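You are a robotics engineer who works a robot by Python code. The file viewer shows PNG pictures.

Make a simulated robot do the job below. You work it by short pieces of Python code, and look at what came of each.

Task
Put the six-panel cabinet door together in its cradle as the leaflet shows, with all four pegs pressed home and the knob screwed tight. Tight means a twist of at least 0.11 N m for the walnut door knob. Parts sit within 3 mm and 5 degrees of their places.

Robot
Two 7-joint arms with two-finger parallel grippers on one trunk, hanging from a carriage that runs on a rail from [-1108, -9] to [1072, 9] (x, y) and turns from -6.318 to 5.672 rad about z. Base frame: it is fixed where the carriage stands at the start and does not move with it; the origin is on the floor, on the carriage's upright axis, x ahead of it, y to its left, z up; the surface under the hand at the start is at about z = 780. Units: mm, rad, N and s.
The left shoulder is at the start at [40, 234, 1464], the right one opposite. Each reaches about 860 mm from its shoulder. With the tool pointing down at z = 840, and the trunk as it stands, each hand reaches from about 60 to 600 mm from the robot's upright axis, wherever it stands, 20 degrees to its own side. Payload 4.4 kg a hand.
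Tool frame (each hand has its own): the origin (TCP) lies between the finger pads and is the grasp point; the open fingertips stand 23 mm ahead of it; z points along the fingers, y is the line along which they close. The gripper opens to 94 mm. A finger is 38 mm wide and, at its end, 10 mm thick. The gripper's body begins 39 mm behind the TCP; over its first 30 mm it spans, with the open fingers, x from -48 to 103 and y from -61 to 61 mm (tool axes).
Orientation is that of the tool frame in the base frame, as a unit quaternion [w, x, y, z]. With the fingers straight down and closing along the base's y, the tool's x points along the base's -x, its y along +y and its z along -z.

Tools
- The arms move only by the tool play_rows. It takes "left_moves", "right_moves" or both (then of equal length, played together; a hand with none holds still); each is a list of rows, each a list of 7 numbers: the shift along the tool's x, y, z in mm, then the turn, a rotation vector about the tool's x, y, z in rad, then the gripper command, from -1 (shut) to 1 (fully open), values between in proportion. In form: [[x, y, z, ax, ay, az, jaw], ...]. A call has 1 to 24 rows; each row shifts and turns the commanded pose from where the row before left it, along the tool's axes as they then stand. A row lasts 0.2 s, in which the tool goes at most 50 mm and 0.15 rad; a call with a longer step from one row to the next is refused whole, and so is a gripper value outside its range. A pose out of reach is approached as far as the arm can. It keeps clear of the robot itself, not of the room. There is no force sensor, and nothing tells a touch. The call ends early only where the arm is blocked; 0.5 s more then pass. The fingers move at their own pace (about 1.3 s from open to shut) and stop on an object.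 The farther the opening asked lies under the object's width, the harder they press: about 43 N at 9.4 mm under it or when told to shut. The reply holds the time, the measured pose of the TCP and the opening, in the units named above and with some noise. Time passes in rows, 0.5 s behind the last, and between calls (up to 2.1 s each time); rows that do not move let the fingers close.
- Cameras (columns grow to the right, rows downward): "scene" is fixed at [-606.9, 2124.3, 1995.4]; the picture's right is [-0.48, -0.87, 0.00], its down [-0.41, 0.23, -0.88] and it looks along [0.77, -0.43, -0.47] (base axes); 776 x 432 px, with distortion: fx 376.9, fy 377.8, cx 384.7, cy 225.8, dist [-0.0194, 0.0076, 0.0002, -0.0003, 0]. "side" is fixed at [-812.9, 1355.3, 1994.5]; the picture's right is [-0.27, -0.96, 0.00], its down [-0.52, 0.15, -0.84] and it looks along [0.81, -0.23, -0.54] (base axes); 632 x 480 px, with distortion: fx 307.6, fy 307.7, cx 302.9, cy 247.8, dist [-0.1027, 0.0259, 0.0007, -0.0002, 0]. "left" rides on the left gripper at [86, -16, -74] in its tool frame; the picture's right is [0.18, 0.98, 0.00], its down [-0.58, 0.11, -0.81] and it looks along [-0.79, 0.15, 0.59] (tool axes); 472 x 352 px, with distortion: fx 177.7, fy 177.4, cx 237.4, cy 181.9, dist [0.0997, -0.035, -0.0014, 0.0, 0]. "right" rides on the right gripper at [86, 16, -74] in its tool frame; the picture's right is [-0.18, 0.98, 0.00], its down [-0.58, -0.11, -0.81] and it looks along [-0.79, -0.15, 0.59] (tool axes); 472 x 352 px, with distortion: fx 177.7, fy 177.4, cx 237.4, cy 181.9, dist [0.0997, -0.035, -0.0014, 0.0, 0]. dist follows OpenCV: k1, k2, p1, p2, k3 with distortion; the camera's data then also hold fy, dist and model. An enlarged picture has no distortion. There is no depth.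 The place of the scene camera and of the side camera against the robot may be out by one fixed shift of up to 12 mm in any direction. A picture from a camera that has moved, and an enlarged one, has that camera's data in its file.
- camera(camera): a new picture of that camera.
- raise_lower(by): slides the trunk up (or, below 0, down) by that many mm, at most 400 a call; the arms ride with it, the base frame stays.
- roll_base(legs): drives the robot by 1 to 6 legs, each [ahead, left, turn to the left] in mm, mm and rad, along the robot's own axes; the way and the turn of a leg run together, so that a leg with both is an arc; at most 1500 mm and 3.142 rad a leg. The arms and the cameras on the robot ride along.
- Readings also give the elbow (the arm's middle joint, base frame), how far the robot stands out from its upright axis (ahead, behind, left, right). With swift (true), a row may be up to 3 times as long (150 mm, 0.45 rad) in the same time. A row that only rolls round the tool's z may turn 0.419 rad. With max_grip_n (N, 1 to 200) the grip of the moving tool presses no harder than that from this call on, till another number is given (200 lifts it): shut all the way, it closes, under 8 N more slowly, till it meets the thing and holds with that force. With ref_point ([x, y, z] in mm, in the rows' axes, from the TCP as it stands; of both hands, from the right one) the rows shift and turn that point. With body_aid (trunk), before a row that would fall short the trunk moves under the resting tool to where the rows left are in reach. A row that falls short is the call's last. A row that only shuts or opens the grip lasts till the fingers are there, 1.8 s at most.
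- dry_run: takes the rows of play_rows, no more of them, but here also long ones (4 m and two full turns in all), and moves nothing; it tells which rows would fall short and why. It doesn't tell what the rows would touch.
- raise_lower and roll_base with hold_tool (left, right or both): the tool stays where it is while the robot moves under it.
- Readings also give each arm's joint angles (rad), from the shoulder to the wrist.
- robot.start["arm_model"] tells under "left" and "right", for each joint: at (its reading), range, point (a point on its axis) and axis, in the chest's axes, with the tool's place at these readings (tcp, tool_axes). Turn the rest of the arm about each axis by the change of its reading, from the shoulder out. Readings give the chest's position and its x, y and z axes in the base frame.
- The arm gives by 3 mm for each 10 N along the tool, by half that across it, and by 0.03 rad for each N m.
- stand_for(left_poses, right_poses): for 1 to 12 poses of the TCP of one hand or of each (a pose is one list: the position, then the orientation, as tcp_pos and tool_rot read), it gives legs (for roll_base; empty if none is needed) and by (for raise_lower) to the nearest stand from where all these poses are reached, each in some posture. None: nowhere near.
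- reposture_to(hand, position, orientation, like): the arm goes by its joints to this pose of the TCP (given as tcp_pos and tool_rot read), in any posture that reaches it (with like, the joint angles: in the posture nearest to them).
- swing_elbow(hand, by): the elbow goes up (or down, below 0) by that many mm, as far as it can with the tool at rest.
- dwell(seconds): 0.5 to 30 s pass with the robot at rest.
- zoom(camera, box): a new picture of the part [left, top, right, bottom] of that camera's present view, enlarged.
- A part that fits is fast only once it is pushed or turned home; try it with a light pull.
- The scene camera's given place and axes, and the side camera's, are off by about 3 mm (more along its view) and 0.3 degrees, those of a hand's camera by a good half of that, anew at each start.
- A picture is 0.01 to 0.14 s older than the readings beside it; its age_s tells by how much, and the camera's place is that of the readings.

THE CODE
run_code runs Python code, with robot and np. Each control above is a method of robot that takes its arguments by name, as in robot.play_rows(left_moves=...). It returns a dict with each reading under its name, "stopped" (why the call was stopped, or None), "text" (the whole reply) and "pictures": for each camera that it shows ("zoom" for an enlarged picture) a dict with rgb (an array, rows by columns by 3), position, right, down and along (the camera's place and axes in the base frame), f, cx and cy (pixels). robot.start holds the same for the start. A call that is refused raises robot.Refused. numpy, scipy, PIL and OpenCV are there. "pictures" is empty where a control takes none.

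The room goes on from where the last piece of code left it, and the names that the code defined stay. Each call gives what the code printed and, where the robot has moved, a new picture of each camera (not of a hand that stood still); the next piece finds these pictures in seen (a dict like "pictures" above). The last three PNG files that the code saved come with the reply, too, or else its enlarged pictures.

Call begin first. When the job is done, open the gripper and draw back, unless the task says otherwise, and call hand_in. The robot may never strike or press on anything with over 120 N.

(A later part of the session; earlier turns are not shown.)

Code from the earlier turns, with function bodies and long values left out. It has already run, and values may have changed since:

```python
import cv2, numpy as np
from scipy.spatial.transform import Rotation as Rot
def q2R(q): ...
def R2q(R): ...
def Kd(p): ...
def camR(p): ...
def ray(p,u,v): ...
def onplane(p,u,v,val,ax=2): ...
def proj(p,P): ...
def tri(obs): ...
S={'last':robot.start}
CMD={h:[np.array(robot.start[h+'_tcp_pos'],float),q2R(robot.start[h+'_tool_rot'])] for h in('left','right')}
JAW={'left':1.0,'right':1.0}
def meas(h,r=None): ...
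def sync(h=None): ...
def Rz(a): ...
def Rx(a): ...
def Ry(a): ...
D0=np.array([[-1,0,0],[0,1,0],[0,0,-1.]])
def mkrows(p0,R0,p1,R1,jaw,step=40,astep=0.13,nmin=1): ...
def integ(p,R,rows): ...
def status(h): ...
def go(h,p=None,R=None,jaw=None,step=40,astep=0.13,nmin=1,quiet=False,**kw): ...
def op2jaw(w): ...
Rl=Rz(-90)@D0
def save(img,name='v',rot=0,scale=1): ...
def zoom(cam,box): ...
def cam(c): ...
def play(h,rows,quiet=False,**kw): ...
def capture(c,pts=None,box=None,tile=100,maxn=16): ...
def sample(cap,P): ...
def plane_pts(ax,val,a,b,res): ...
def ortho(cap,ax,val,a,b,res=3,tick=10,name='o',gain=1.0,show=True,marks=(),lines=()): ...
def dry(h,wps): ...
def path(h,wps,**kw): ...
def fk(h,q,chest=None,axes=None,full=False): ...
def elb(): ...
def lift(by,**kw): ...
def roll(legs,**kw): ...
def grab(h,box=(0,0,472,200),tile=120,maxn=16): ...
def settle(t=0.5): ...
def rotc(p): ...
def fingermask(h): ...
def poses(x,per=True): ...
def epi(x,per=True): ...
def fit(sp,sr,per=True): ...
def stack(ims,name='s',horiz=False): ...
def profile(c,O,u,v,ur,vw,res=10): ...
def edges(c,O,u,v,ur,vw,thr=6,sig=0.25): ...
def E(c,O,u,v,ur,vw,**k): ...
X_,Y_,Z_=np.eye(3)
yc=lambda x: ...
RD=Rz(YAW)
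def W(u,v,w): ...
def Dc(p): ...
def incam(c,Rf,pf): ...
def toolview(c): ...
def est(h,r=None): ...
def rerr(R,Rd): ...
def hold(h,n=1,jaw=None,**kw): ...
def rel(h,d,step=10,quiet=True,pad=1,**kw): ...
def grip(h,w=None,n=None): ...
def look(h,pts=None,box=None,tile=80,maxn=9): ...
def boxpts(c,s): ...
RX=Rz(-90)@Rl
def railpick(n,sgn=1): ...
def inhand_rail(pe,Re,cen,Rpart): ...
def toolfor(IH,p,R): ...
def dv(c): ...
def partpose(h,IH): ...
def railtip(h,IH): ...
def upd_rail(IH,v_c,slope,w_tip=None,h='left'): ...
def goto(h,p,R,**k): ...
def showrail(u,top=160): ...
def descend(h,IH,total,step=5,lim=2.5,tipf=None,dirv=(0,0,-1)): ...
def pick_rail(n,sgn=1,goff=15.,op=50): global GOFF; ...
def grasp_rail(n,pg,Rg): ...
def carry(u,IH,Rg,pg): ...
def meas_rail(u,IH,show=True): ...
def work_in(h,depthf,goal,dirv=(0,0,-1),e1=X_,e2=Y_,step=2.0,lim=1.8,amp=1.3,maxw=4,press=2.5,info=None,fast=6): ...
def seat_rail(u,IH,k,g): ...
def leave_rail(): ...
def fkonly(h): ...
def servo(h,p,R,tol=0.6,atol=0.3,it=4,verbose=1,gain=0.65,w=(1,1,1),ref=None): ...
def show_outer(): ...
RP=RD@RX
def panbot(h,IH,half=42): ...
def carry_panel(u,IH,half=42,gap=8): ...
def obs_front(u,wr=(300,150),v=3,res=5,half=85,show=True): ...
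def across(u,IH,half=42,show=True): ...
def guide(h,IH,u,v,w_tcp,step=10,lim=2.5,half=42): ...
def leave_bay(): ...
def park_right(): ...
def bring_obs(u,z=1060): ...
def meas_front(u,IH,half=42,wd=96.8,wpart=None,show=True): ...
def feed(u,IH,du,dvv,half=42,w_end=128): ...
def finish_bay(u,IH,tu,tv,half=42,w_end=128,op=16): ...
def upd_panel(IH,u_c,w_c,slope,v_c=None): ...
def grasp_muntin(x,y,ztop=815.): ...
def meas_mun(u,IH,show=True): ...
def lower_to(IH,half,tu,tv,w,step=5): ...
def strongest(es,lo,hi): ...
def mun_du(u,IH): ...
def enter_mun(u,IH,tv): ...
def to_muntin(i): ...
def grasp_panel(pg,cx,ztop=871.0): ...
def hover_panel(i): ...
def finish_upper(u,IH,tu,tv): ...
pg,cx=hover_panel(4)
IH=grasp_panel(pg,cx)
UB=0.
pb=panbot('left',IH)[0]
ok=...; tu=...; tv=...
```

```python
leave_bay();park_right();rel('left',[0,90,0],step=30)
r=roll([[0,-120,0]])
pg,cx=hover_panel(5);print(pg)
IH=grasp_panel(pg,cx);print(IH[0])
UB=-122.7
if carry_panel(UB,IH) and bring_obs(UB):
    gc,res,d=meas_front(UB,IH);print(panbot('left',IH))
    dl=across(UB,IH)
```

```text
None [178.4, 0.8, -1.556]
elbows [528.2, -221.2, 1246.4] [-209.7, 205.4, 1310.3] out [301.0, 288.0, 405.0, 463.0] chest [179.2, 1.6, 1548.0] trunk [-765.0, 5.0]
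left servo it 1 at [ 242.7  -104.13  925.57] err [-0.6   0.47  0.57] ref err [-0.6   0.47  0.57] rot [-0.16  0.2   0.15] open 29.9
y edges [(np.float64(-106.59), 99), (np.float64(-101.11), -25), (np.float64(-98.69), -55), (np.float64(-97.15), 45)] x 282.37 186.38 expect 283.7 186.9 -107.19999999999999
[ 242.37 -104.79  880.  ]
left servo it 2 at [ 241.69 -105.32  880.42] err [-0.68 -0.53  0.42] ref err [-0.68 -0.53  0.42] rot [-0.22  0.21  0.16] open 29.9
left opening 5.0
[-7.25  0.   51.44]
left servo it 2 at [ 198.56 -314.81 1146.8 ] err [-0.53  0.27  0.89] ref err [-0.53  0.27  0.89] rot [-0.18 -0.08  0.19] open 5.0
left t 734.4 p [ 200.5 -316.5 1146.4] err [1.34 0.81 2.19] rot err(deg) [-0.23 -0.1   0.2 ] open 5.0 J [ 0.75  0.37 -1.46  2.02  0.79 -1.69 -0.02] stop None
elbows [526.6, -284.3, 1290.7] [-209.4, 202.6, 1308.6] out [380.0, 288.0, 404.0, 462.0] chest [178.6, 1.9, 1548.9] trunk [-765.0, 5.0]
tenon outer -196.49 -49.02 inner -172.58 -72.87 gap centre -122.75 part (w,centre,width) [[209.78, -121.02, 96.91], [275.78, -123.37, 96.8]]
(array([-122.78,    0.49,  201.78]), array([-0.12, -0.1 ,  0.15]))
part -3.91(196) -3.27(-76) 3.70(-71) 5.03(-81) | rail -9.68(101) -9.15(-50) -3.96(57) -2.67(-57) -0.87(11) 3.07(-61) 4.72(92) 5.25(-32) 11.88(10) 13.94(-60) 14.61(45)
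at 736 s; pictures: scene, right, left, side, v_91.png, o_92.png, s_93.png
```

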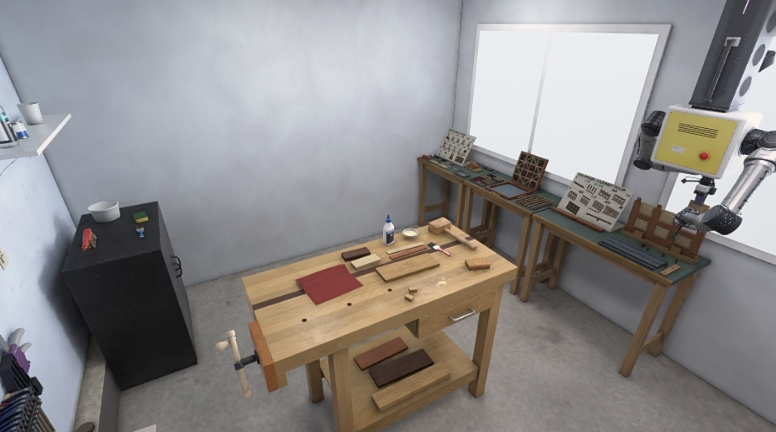

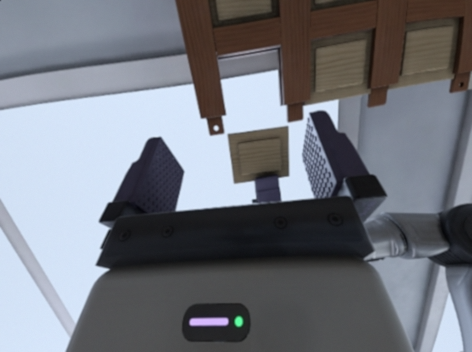

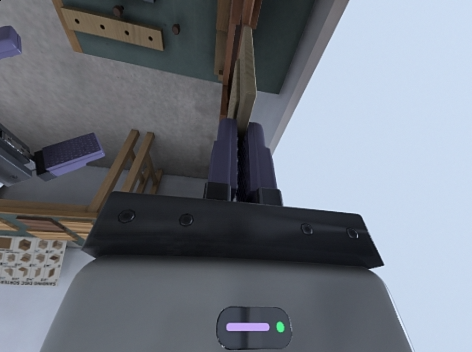

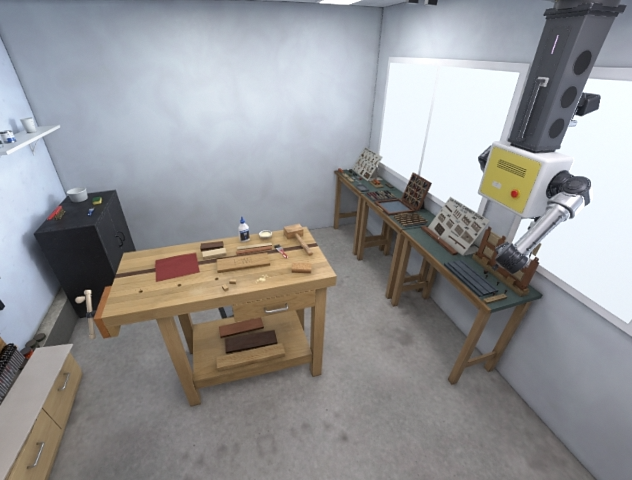

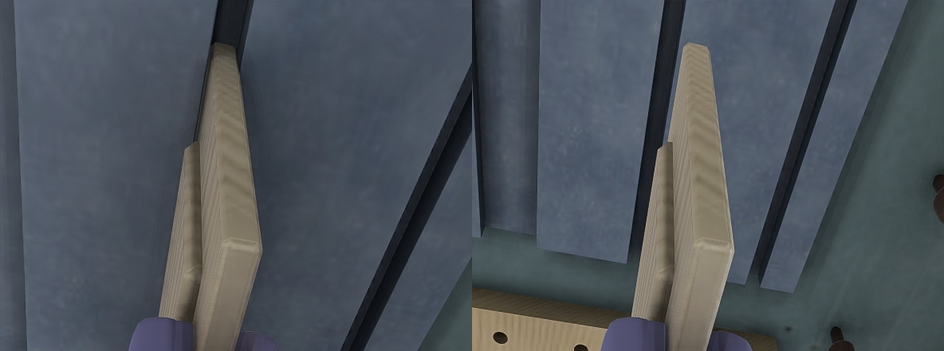

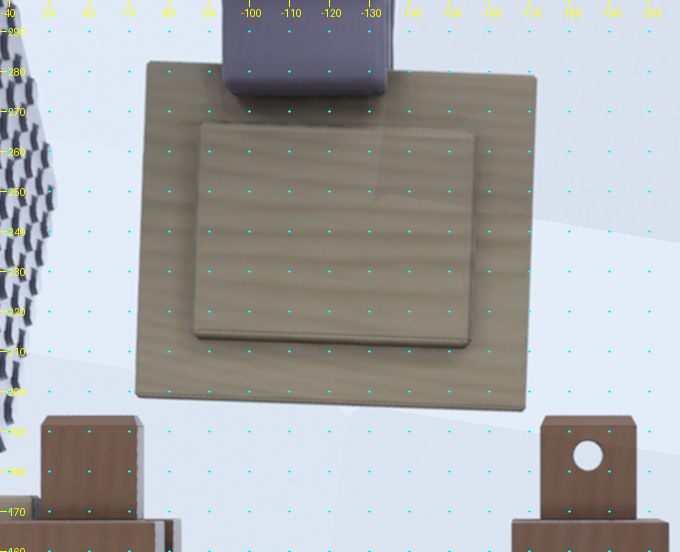

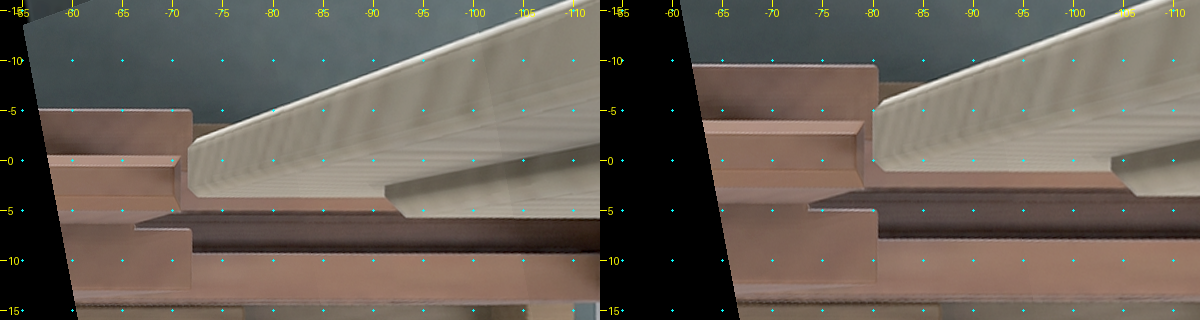

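```python
IH=upd_panel(IH,-122.0,239.0,-0.0356);print(IH[0],panbot('left',IH))
ph,Rh=toolfor(IH,W(UB,1.0,200+42),RP);goto('left',ph,Rh,nmin=3);hold('left',1)
gc,res,d=meas_front(UB,IH);print(panbot('left',IH))
for u in (UB-40,UB+40): print('u',u,E(d,[u,3,0],Z_,X_,(190,295),3,thr=40))
dl=across(UB,IH)
```

```text
[-6.39 -0.01 56.22] (array([-120.51,    0.49,  197.03]), array([-0.11, -2.04,  0.15]))
tenon outer -196.98 -49.77 inner -173.08 -73.59 gap centre -123.38 part (w,centre,width) [[207.79, -123.7, 96.58], [273.79, -123.62, 96.48]]
(array([-123.31,    0.52,  199.79]), array([ 0.19,  0.1 , -0.3 ]))
u -162.7 199.54(-206) 283.06(155)
u -82.7 199.40(-212) 282.80(186)
part -3.36(212) -2.68(-75) 2.41(20) 3.14(-72) 4.04(-92) 7.13(-35) | rail -9.99(128) -9.46(-54) -4.09(87) -2.75(-71) 2.98(-74) 4.41(90) 4.93(-32) 11.49(11) 12.91(-97) 13.58(57)
at 738 s; pictures: scene, side, o_94.png, s_95.png
```

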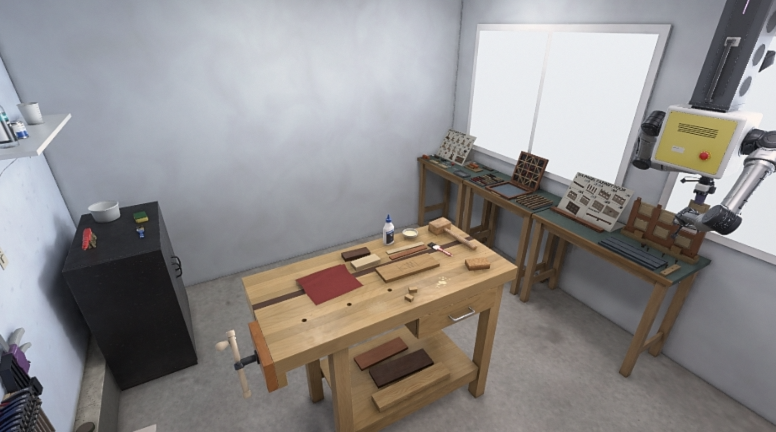

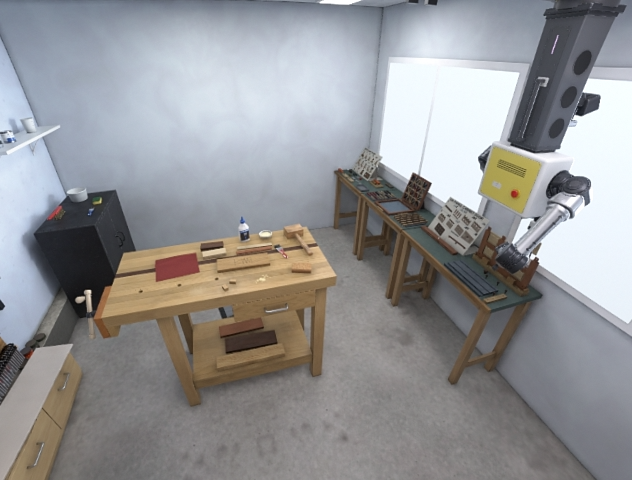

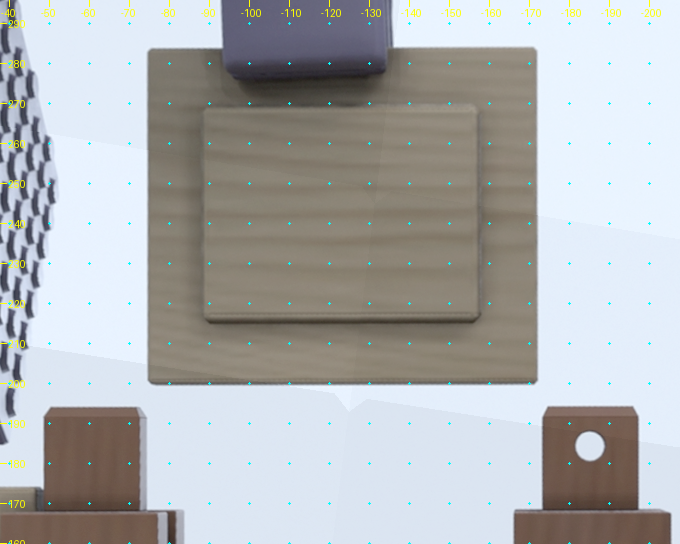

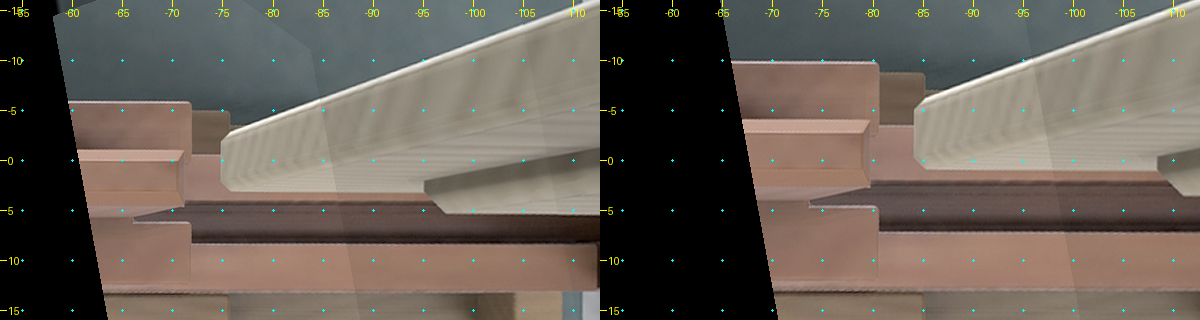

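```python
ok,tu,tv=feed(UB,IH,0.3,0.6)
if ok: finish_upper(UB,IH,tu,tv)
```

```text
lag -0.8 [ -0.26   0.43 194.14]
  lag 0.0 [ -0.51   0.59 192.44]
  lag -0.6 [  0.1   -0.85 189.33]
  lag -0.2 [ -0.37  -0.48 187.26]
  lag -0.3 [  0.48   0.63 182.16]
  lag -1.3 [ -0.11   0.56 176.13]
  lag -1.5 [  0.18   0.14 170.89]
  lag -1.3 [ -0.32  -0.48 168.65]
  lag -0.5 [  0.37  -0.29 166.96]
  lag -1.1 [  0.15  -0.08 163.88]
  lag -0.8 [  0.19   1.04 161.65]
  lag -0.5 [ -1.04   0.19 159.49]
  lag -0.5 [ -1.01   0.63 156.9 ]
  lag -1.6 [-122.07    0.41  145.33] tcp w 243.3
  lag -0.6 [-121.83    0.85  136.3 ] tcp w 234.2
  lag -0.2 [-122.94    1.25  126.66] tcp w 224.6
  lag -0.2 [-123.22    0.83  116.69] tcp w 214.6
  lag -1.0 [-123.64    1.65  105.94] tcp w 203.9
  lag -1.5 [-122.72    0.46  101.44] tcp w 199.4
  2.0 lag 0.30 [-122.43    0.87   99.73] [ 0.17  0.04 -0.27]
  4.0 lag 0.74 [-122.1    -0.     98.18] [ 0.12  0.07 -0.24]
  6.0 lag 0.80 [-122.75    0.41   96.24] [ 0.15  0.09 -0.27]
  8.0 lag 0.48 [-122.9     0.91   93.93] [ 0.19  0.12 -0.24]
  10.0 lag 1.32 [-121.48    0.73   92.75] [ 0.16  0.04 -0.25]
  12.0 lag 1.77 [-122.3     0.01   91.21] [ 0.11  0.11 -0.25]
  14.0 lag 3.62 [-122.12   -0.43   91.05] [ 0.1   0.06 -0.28]
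left opening 21.9
95.56(-30) 104.77(-55) 105.72(76) 106.91(31) 158.28(-29) 159.35(-30) 174.20(157)
at 760 s; pictures: scene, left, side, o_96.png
```

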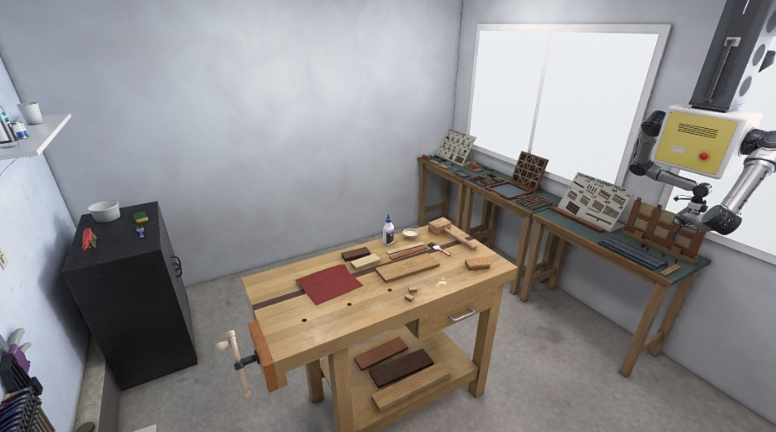

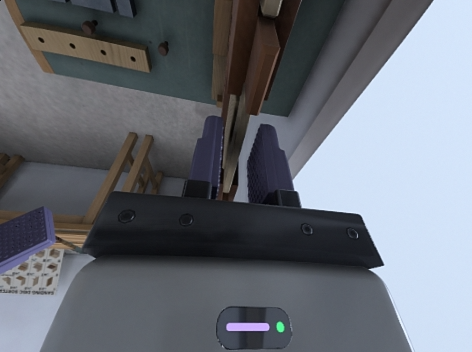

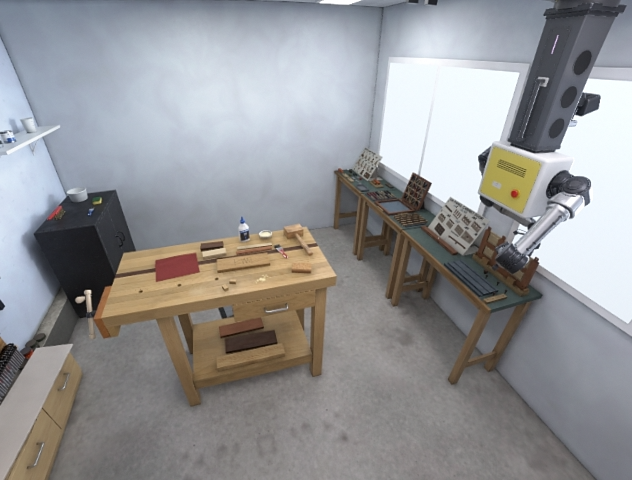

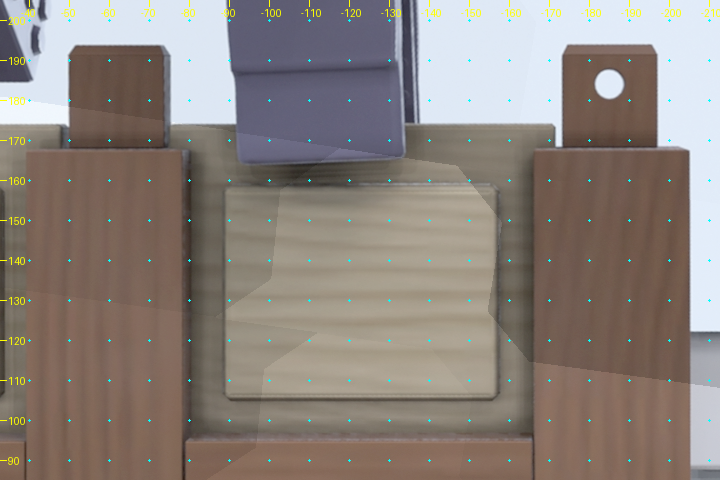

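```python
leave_bay();rel('left',[0,0,10]);rel('left',[0,110,0],step=30)
path('right',[([60,-130,1060],Rx(-45)@Rl),([-170,-150,1100],Rx(-20)@Rl)],quiet=True)
go('left',R=RP,quiet=True)
r=roll([[0,125,0]])
path('left',[([640,-150,1060],RP)],quiet=True)
lift(-70)
RS=Rz(np.degrees(-0.0045))@RX;ps=np.array([798.0,-187.8,805.5]);JAW['left']=op2jaw(47)
if path('left',[(ps+[0,30,140],RS),(ps+[0,0,100],RS),(ps+[0,0,55],RS)]):
    servo('left',ps+[0,0,55],RS,it=2,tol=0.8);elb()
    c=look('left',boxpts([780,-195,795],[90,45,8]),maxn=9)
    _=ortho(c,2,802.6,(880,680),(-250,-150),res=6,gain=1.3)
    for x in (850,760,700): print(x,E(c,[x,0,802.6],Y_,X_,(-215,-160),5,thr=20))
    print('leaflet edge',E(c,[860,0,780.5],Y_,X_,(-240,-215),5,thr=15))
```

```text
None [310.6, 2.7, -1.557]
elbows [655.3, -220.6, 1242.4] [-236.8, 120.4, 1406.4] out [302.0, 200.0, 406.0, 627.0] chest [306.4, 3.0, 1548.0] trunk [-765.0, 5.0]
None
elbows [889.0, -94.0, 1351.1] [-235.7, 116.4, 1333.3] out [273.0, 200.0, 654.0, 627.0] chest [308.0, 2.5, 1478.4] trunk [-695.0, 75.0]
left t 774.2 p [ 799.1 -187.8  858.3] err [ 1.1  0.  -2.2] rot err(deg) [ 0.23 -0.12  0.37] open 47.0 J [ 0.48  1.19 -1.78  1.55  0.75 -0.44 -0.63] stop None
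left servo it 1 at [ 797.53 -187.18  860.22] err [-0.47  0.62 -0.28] ref err [-0.47  0.62 -0.28] rot [ 0.24 -0.09 -0.02] open 47.0
elbows [878.6, -102.8, 1327.2] [-235.2, 116.7, 1335.3] out [273.0, 200.0, 638.0, 627.0] chest [307.9, 2.6, 1478.4] trunk [-695.0, 75.0]
850 -207.72(73) -167.69(-71)
760 -207.52(51) -167.30(-43)
700 -207.25(61) -167.04(-55)
leaflet edge -235.98(-96) -235.37(86) -229.42(-132)
at 775 s; pictures: scene, right, left, side, o_97.png
```

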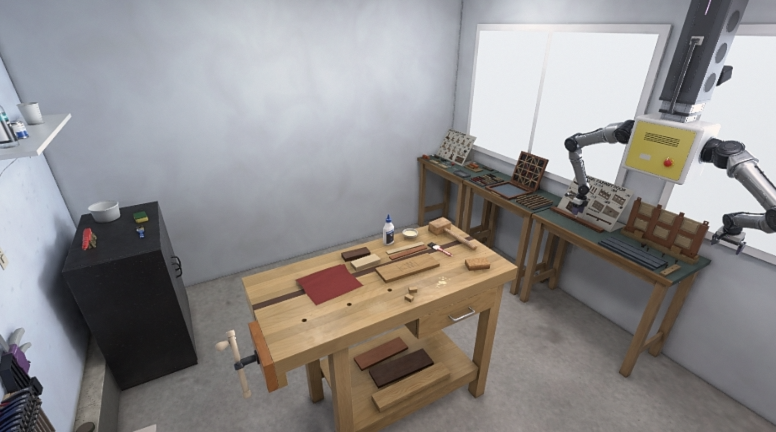

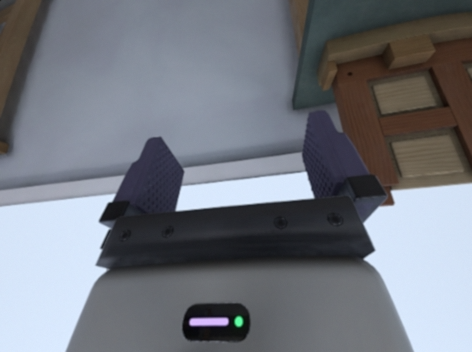

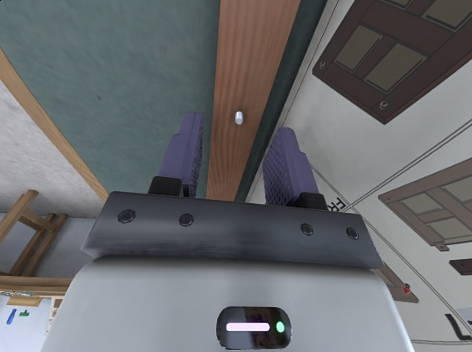

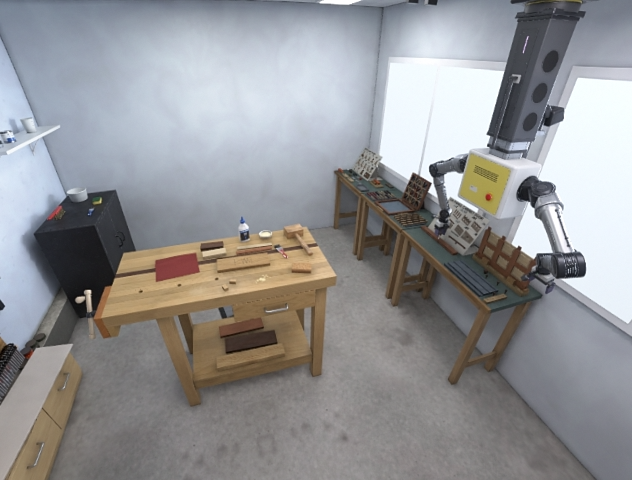

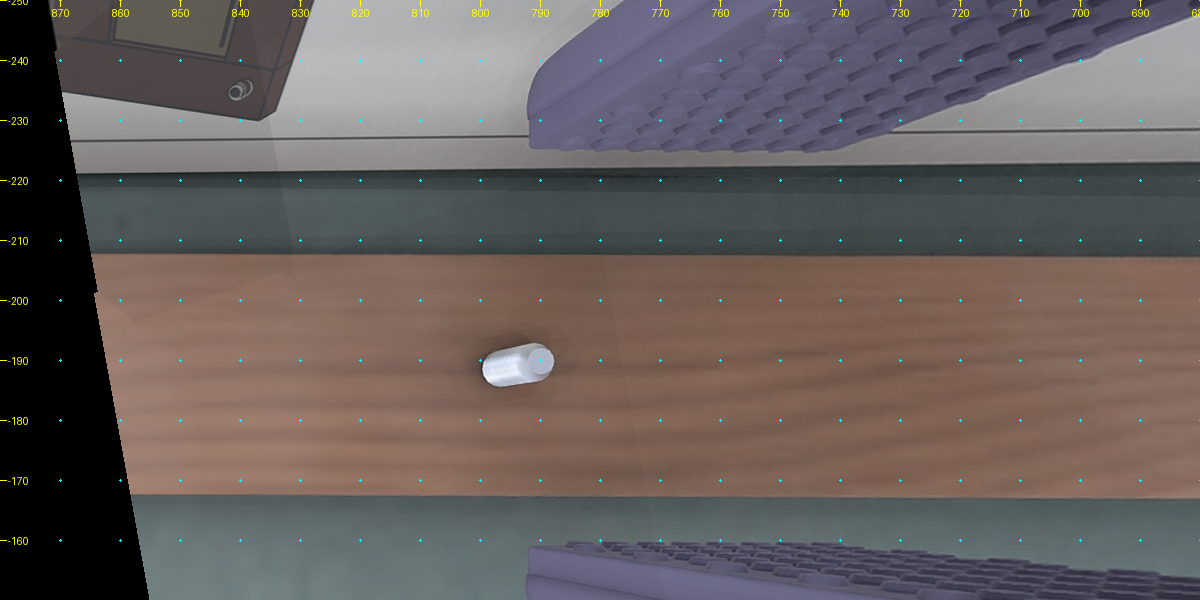

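```python
ps=np.array([796.8,-187.7,805.8])
rel('left',[-0.5,0,-28],step=10);servo('left',ps+[0,0,27],RS,it=2,tol=0.8)
rel('left',[0,0,-25],step=6);servo('left',ps,RS,it=3,tol=0.6,atol=0.2)
grip('left');hold('left',2);pe,Re=est('left');IHS=inhand_rail(pe,Re,[796.8,-187.5,791.6],RS);print(IHS[0],np.degrees(Rot.from_matrix(IHS[1]).as_rotvec()))
p1=zoom('left',[150,0,350,150]);rel('left',[0,0,12],step=3);rel('left',[0,20,40],step=10);p2=zoom('left',[150,0,350,150]);save(np.hstack([p1['rgb'],p2['rgb']]))
z=zoom('scene',[545,185,635,240]);save(z['rgb'])
```

```text
left servo it 2 at [ 796.53 -187.39  833.19] err [-0.27  0.31  0.39] ref err [-0.27  0.31  0.39] rot [ 0.27 -0.16  0.02] open 47.0
left servo it 3 at [ 796.56 -186.6   806.1 ] err [-0.24  1.1   0.3 ] ref err [-0.24  1.1   0.3 ] rot [ 0.23 -0.05 -0.  ] open 47.0
left opening 40.0
[ 0.32  0.   14.63] [ 0. -0.  0.]
at 785 s; pictures: scene, left, side, v_98.png, v_99.png
```

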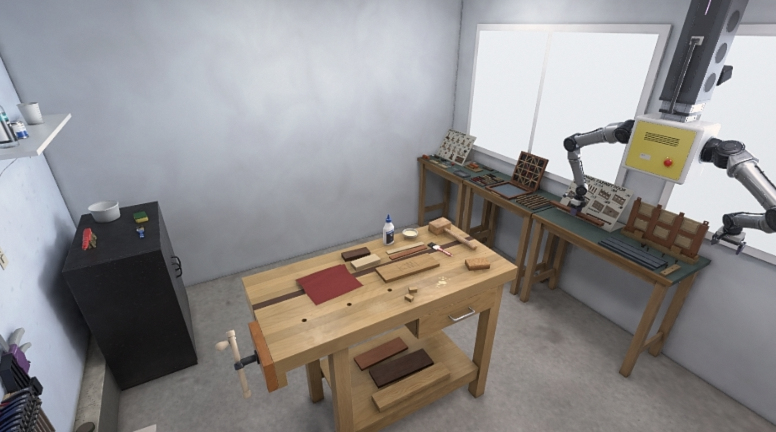

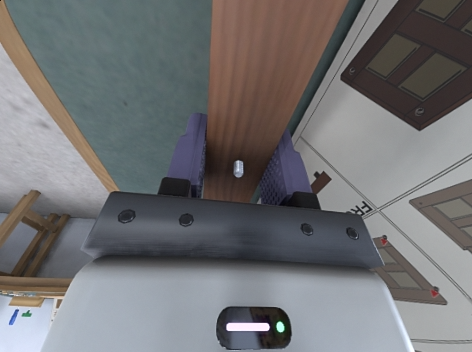

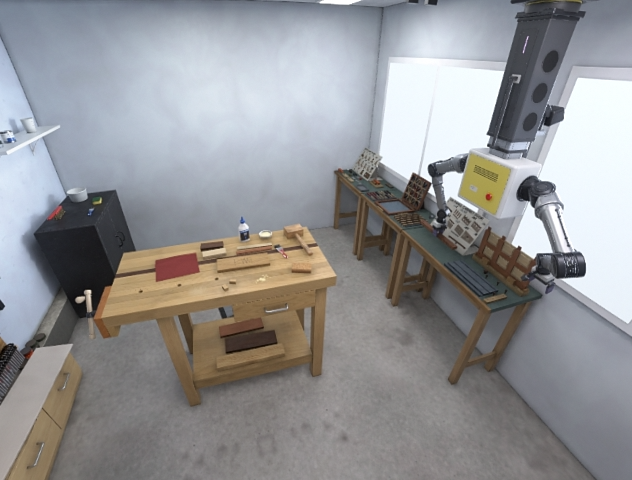

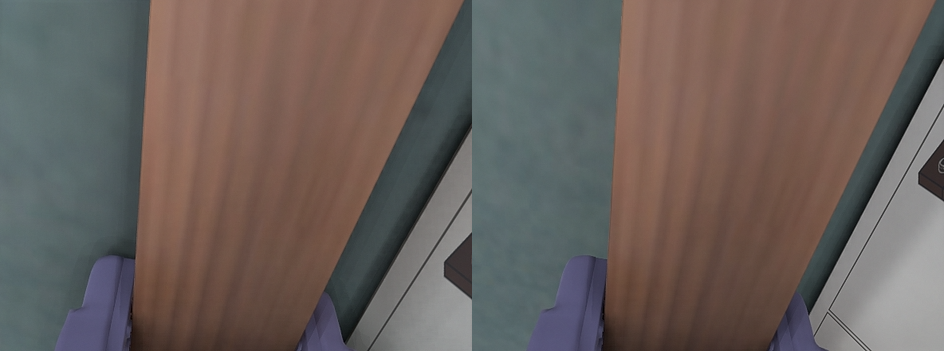

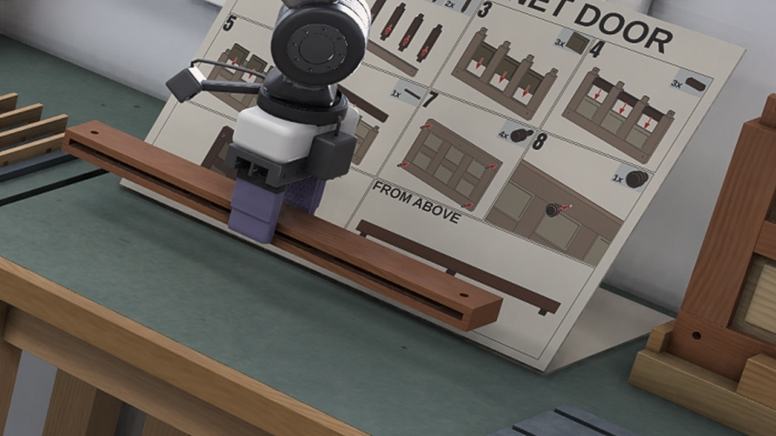

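```python
RT=RD@Rx(-90)@RX
def stile(h='left',IHx=None):
    p,R=partpose(h,IHx or IHS);return Dc(p)-[0,0,20],rerr(R,RT)
ph,Rh=toolfor(IHS,W(0,0,194+15+20),RT);print(ph)
ok=path('left',[([760,-130,940],RS),([720,-160,990],Rx(-45)@RX),([640,-190,1040],RT)],step=25,astep=0.08);elb()
if ok:
    ok=path('left',[([450,-200,1085],RT),([ph[0],-220,ph[2]+5],Rh),(ph,Rh)],step=20);elb()
    servo('left',ph,Rh,it=3,atol=0.15);print(stile())
```

```text
[ 313.91 -299.47 1079.5 ]
left t 790.7 p [ 640.8 -191.  1038.7] err [ 0.8 -1.  -1.3] rot err(deg) [0.4  0.08 0.24] open 40.0 J [-0.04  1.1  -1.52  1.95 -1.58 -1.55  0.72] stop None
elbows [863.3, -25.4, 1277.5] [-234.7, 117.7, 1332.3] out [273.0, 200.0, 625.0, 627.0] chest [306.7, 2.4, 1475.6] trunk [-695.0, 75.0]
left t 795.4 p [ 315.2 -301.  1078. ] err [ 1.29 -1.53 -1.5 ] rot err(deg) [0.49 0.   0.16] open 40.0 J [ 0.13  0.33 -1.42  1.86 -1.39 -1.43  0.02] stop None
elbows [632.2, -84.3, 1113.6] [-237.0, 119.5, 1336.9] out [328.0, 201.0, 386.0, 627.0] chest [308.1, 2.9, 1477.8] trunk [-695.0, 75.0]
left servo it 3 at [ 313.85 -299.33 1079.6 ] err [-0.06  0.14  0.1 ] ref err [-0.06  0.14  0.1 ] rot [-0.11 -0.17 -0.1 ] open 40.0
(array([ -0.09,   0.14, 209.13]), array([-0.11, -0.17, -0.1 ]))
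at 797 s; pictures: scene, left, side
```

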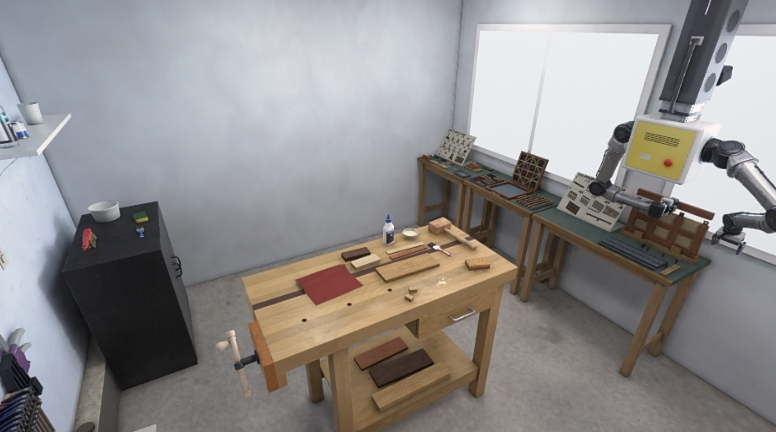

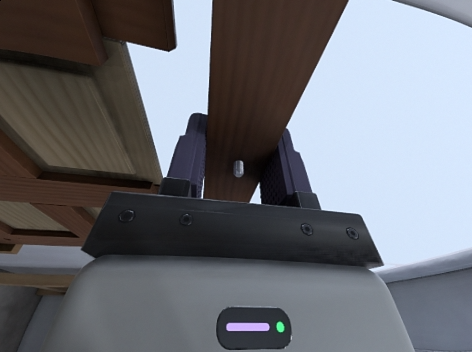

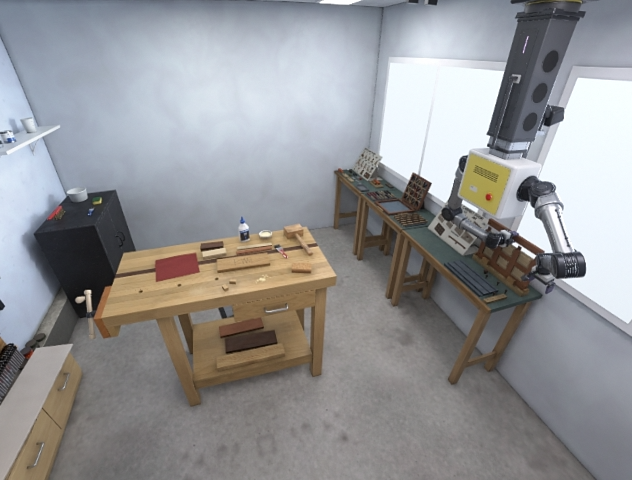

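```python
Ro2=Ry(-58)@D0
path('right',[([-60,-220,1060],Rz(-45)@Ry(-25)@D0),([10,-292,1040],Ro2)]);elb()
c=look('right',boxpts(W(0,0,205),[203,14,40]),tile=70,maxn=9);d1=dv(c);print(d1['pos'])
wu=stile()[0][2]
_=ortho(d1,0,-203,(-25,45),(255,165),res=10,tick=5,gain=1.8)
_=ortho(d1,2,wu,(215,-215),(-20,20),res=3.3,tick=5,gain=2.0)
```

```text
right t 801.3 p [   9.5 -292.  1040. ] err [-0.5  0.  -0. ] rot err(deg) [-0.01 -0.15  0.26] open 93.9 J [-0.16  1.11 -0.55  1.83  2.08 -0.88 -1.77] stop None
elbows [631.4, -82.5, 1115.7] [-254.3, -39.5, 1296.2] out [351.0, 94.0, 386.0, 644.0] chest [308.0, 2.9, 1477.8] trunk [-695.0, 75.0]
[-415.65   44.    154.93]
at 801 s; pictures: scene, right, side, o_100.png, o_101.png
```

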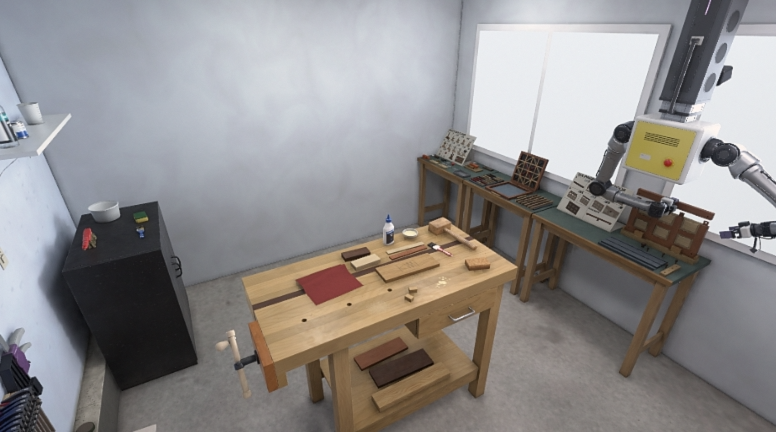

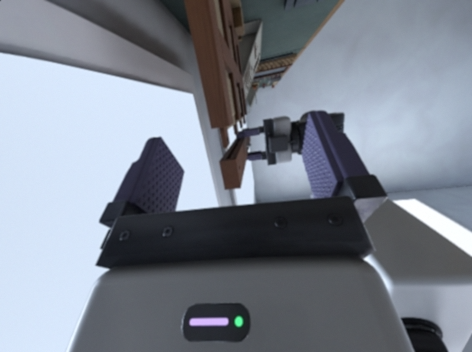

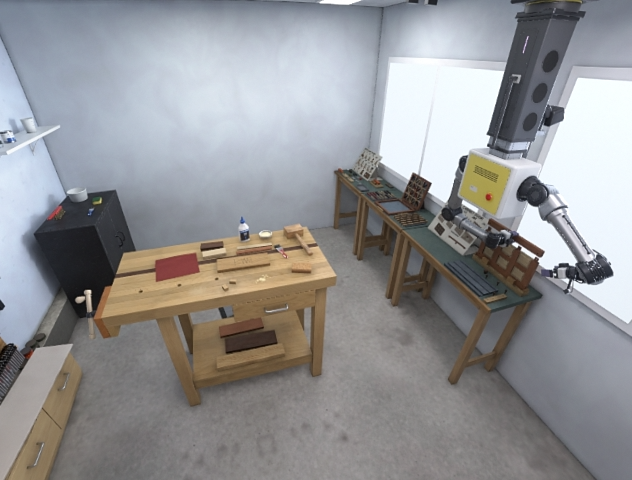

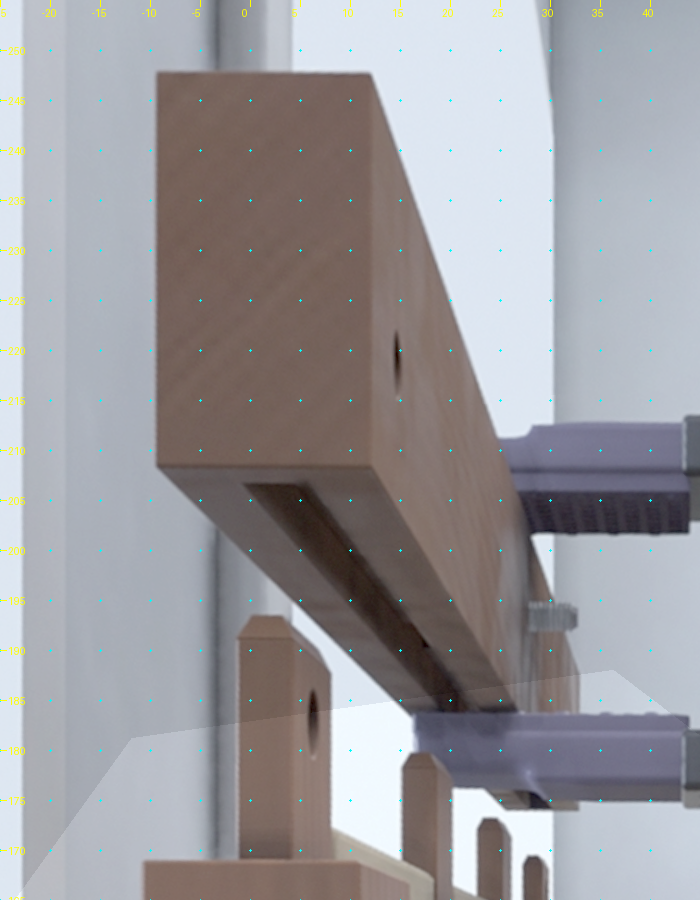

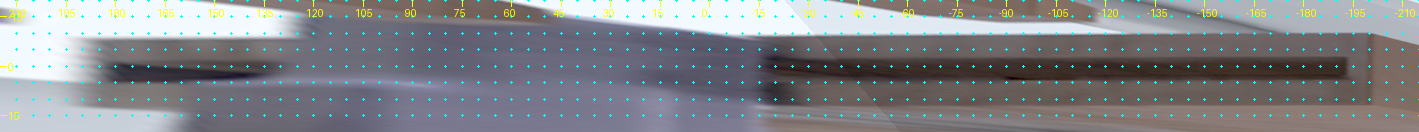

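```python
def end_meas(d,wu):
    print('near stile',E(d,[-203,0,wu+20],Y_,Z_,(-14,16),8,thr=8),'| near rail',E(d,[-203,0,160],Y_,Z_,(-14,16),4,thr=8))
    print('near underside w',E(d,[-203,0,0],Z_,Y_,(wu-4,wu+4),4,thr=6),'top',E(d,[-203,0,0],Z_,Y_,(wu+36,wu+44),4,thr=10),'shoulder',E(d,[-203,-6,0],Z_,Y_,(164,172),2,thr=8))
    print('far stile front edge',E(d,[203,0,wu+22],Y_,Z_,(5,18),6,thr=8))
    for u in (-184,-61.35,61.35,184): print('  tenon',u,E(d,[u-11.7,0,184],Y_,Z_,(-7,9),3,thr=14))
end_meas(d1,wu)
path('right',[([20,-200,1060],Rz(-40)@Ry(-40)@D0),([90,-140,1065],Rz(20)@Rx(-52)@Rl)]);elb()
c=look('right',boxpts(W(0,0,200),[210,12,45]),tile=80,maxn=12);d2=dv(c);print(d2['pos'])
def front_meas(d,wu,show=True):
    if show: stack([ortho(d,1,11,(10,-215),(wu+48,150),res=6,gain=1.8,show=False),ortho(d,1,11,(215,-10),(wu+48,150),res=6,gain=1.8,show=False)])
    print('end',E(d,[0,11,wu+20],X_,Z_,(-210,-196),8,thr=8),'rail',E(d,[0,11,158],X_,Z_,(-210,-196),5,thr=8))
    print('far end',E(d,[0,11,wu+20],X_,Z_,(196,210),8,thr=8),'rail',E(d,[0,11,158],X_,Z_,(196,210),5,thr=8))
    for u in (-200,-150,-90,-30,100,150,198): print(' u',u,E(d,[u,11,0],Z_,X_,(163,wu+45),2,thr=25))
front_meas(d2,wu)
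```

```text
near stile -9.48(-126) 12.12(21) | near rail -10.72(-105) 10.96(26)
near underside w 206.78(22) 208.03(-10) 208.67(20) top 247.85(86) shoulder 168.97(110)
far stile front edge 
  tenon -184 -5.78(-57) -4.54(29) -3.29(26) -2.64(-69) 2.88(17) 4.48(-62) 5.46(57) 6.87(233)
  tenon -61.35 -2.58(-222) 3.22(23) 5.70(215)
  tenon 61.35 -2.76(-193) 2.99(32) 4.87(185) 7.32(-166)
  tenon 184 -5.43(150) -2.43(-174) 3.01(27) 4.77(163) 6.06(-105)
right t 804.5 p [  88.3 -140.2 1065.1] err [-1.7 -0.2  0.1] rot err(deg) [0.15 0.27 0.19] open 93.9 J [-1.12  0.35 -0.09  2.4   0.08 -0.36 -0.02] stop None
elbows [633.4, -83.3, 1114.9] [-54.9, 262.7, 1295.1] out [326.0, 341.0, 386.0, 427.0] chest [308.3, 2.2, 1476.1] trunk [-695.0, 75.0]
[-245.95  289.84  191.48]
end -204.82(-104) -203.81(9) -201.59(-123) rail -205.43(-116) -202.37(-112)
far end 198.49(25) rail 204.74(106)
 u -200 167.82(96) 169.55(124) 206.29(-186) 247.33(169)
 u -150 174.80(136) 206.52(-214) 247.50(199)
 u -90 174.91(168) 206.72(-238) 247.68(211)
 u -30 174.80(159) 177.29(-123)
 u 100 174.51(-48)
 u 150 173.97(28) 174.85(-41) 194.61(-38) 202.96(31)
 u 198 168.17(91) 172.60(-72) 173.32(73) 184.20(-47) 187.97(-48) 190.01(151) 199.72(-146)
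at 804 s; pictures: scene, right, side, s_102.png
```

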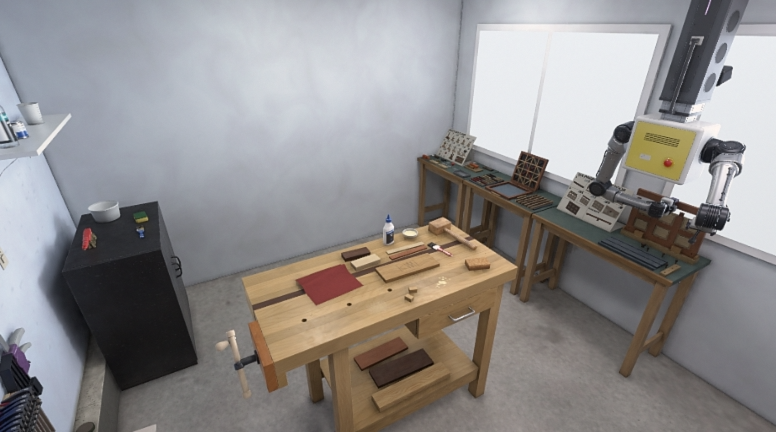

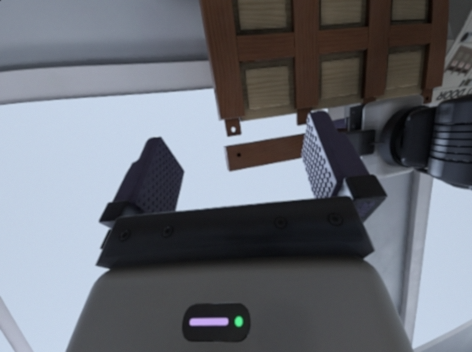

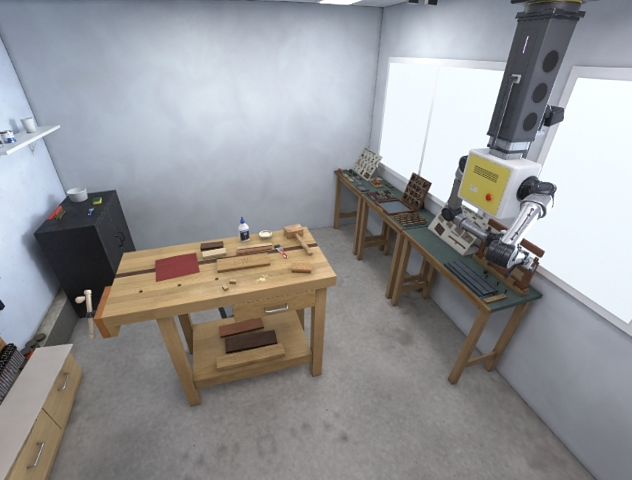

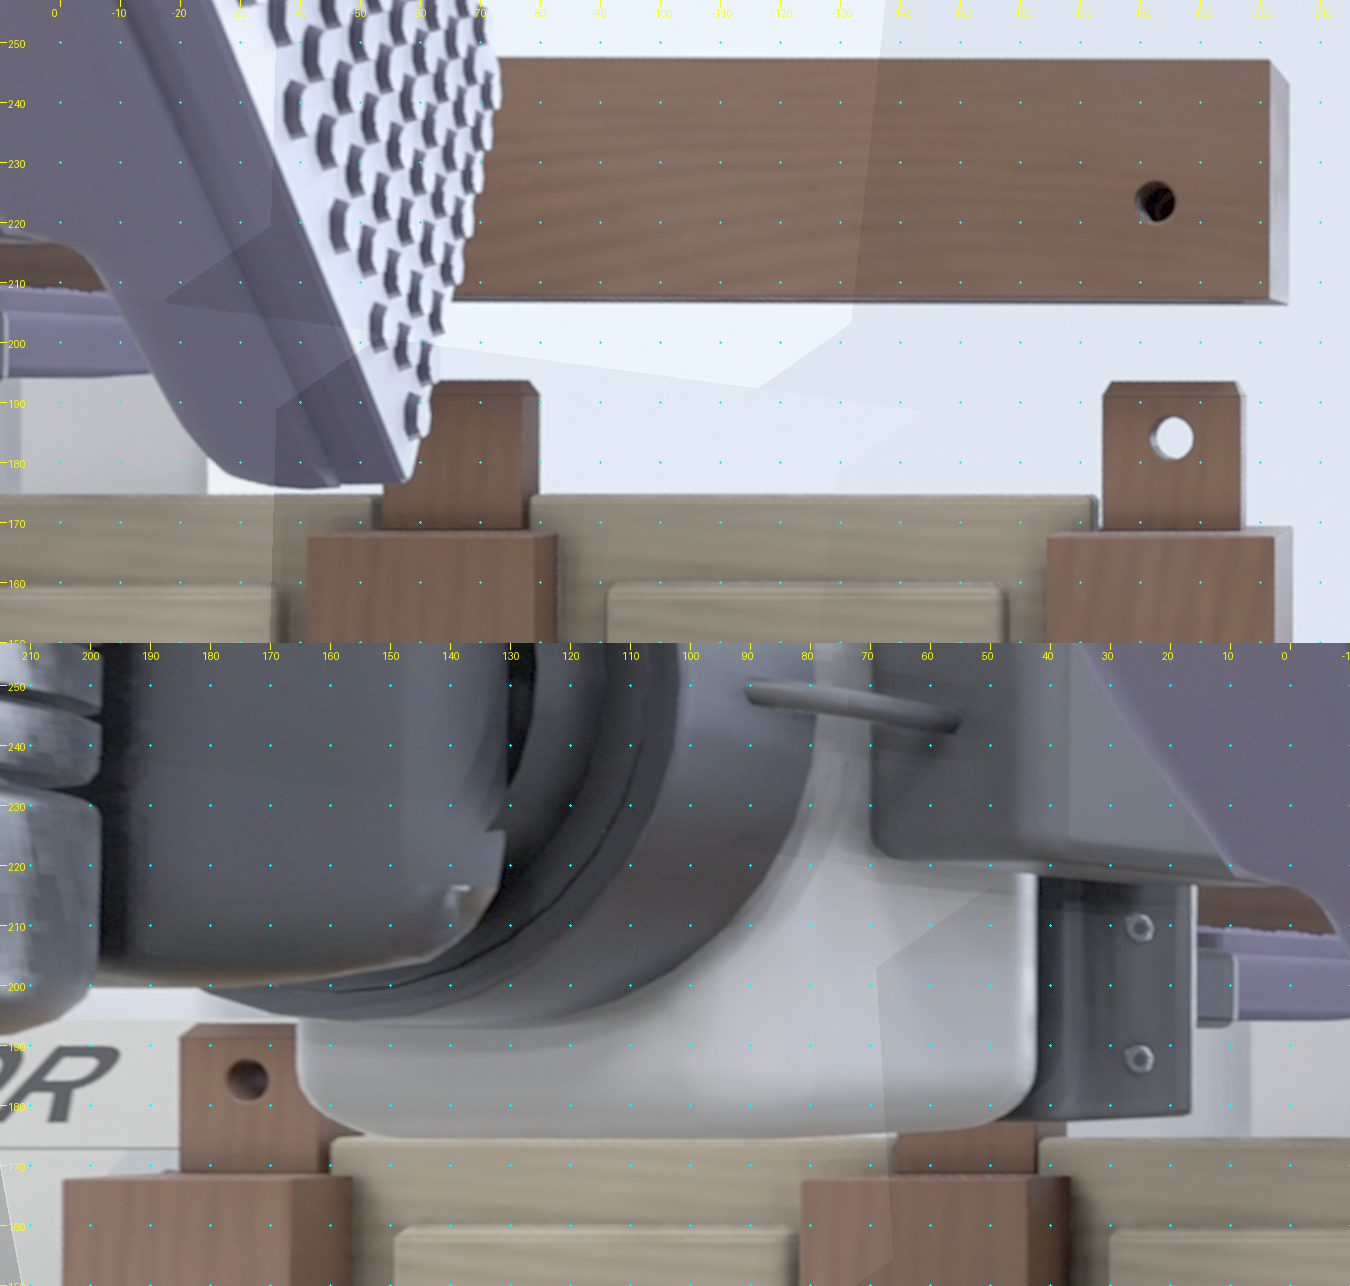

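```python
def nudge(h,d=(0,0,0),rot=(0,0,0),about=None,step=3):
    p,R=CMD[h];dR=Rot.from_rotvec(np.radians(rot)).as_matrix();c=p if about is None else np.array(about)
    return play(h,mkrows(p,R,c+dR@(p-c)+np.array(d,float),dR@R,JAW[h],step=step)+[[0,0,0,0,0,0,JAW[h]]],quiet=True)
s0,r0=stile();print(s0,r0);TU,TV=s0[0]-0.6,s0[1]-1.0
nudge('left',(-0.6,-1.0,-12.0),(0.1,0.15,0.05));print(stile())
c=look('right',boxpts(W(-150,0,200),[65,12,45]),tile=80,maxn=4);d2=dv(c)
def front_meas(d,show=True):
    wu=stile()[0][2]-0.9
    if show: ortho(d,1,11,(-50,-215),(wu+48,150),res=6,gain=1.8)
    print('end',E(d,[0,11,wu+20],X_,Z_,(-210,-196),8,thr=12),'rail',E(d,[0,11,158],X_,Z_,(-210,-196),5,thr=12))
    for u in (-200,-150,-90): print(' u',u,E(d,[u,11,0],Z_,X_,(163,wu+45),2,thr=25))
front_meas(d2)
path('right',[([20,-200,1060],Rz(-40)@Ry(-40)@D0),([10,-300,1045],Ro2)],quiet=True)
c=look('right',boxpts(W(0,0,200),[203,14,40]),tile=70,maxn=6);d1=dv(c);end_meas(d1,stile()[0][2]-0.9)
_=ortho(d1,0,-203,(-25,45),(245,160),res=9,tick=5,gain=1.8)
```

```text
[  0.32  -0.48 208.32] [-0.07 -0.22 -0.08]
(array([ -1.35,  -2.58, 196.92]), array([ 0.16,  0.36, -0.06]))
end -206.37(-83) -203.25(-141) rail -206.20(-125) -203.14(-112)
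 u -200 169.24(89) 170.96(126) 197.99(-220) 238.00(209)
 u -150 176.25(160) 197.85(-228) 237.92(205)
 u -90 176.30(188) 197.58(-231) 237.62(202)
near stile -10.97(-116) 10.73(24) 12.54(-19) 13.19(18) 15.60(18) | near rail -10.34(-124) 11.38(38) 15.16(14) 15.67(-25)
near underside w 191.71(-22) 195.39(-14) 196.38(26) 197.24(-8) 197.83(21) top 237.26(186) shoulder 168.60(78)
far stile front edge 8.40(17) 10.32(46)
  tenon -184 -4.83(54) -2.43(-192) 3.30(22) 4.59(-78) 5.42(78) 6.53(83) 8.02(-29)
  tenon -61.35 -2.30(-199) 3.51(26) 5.65(-22)
  tenon 61.35 -5.77(164) -2.55(-187) 3.17(44) 4.74(163) 5.99(-190)
  tenon 184 -5.79(42) -3.82(153) -2.29(-177) 3.11(33) 4.70(104)
at 810 s; pictures: scene, right, left, side, o_103.png, o_104.png
```

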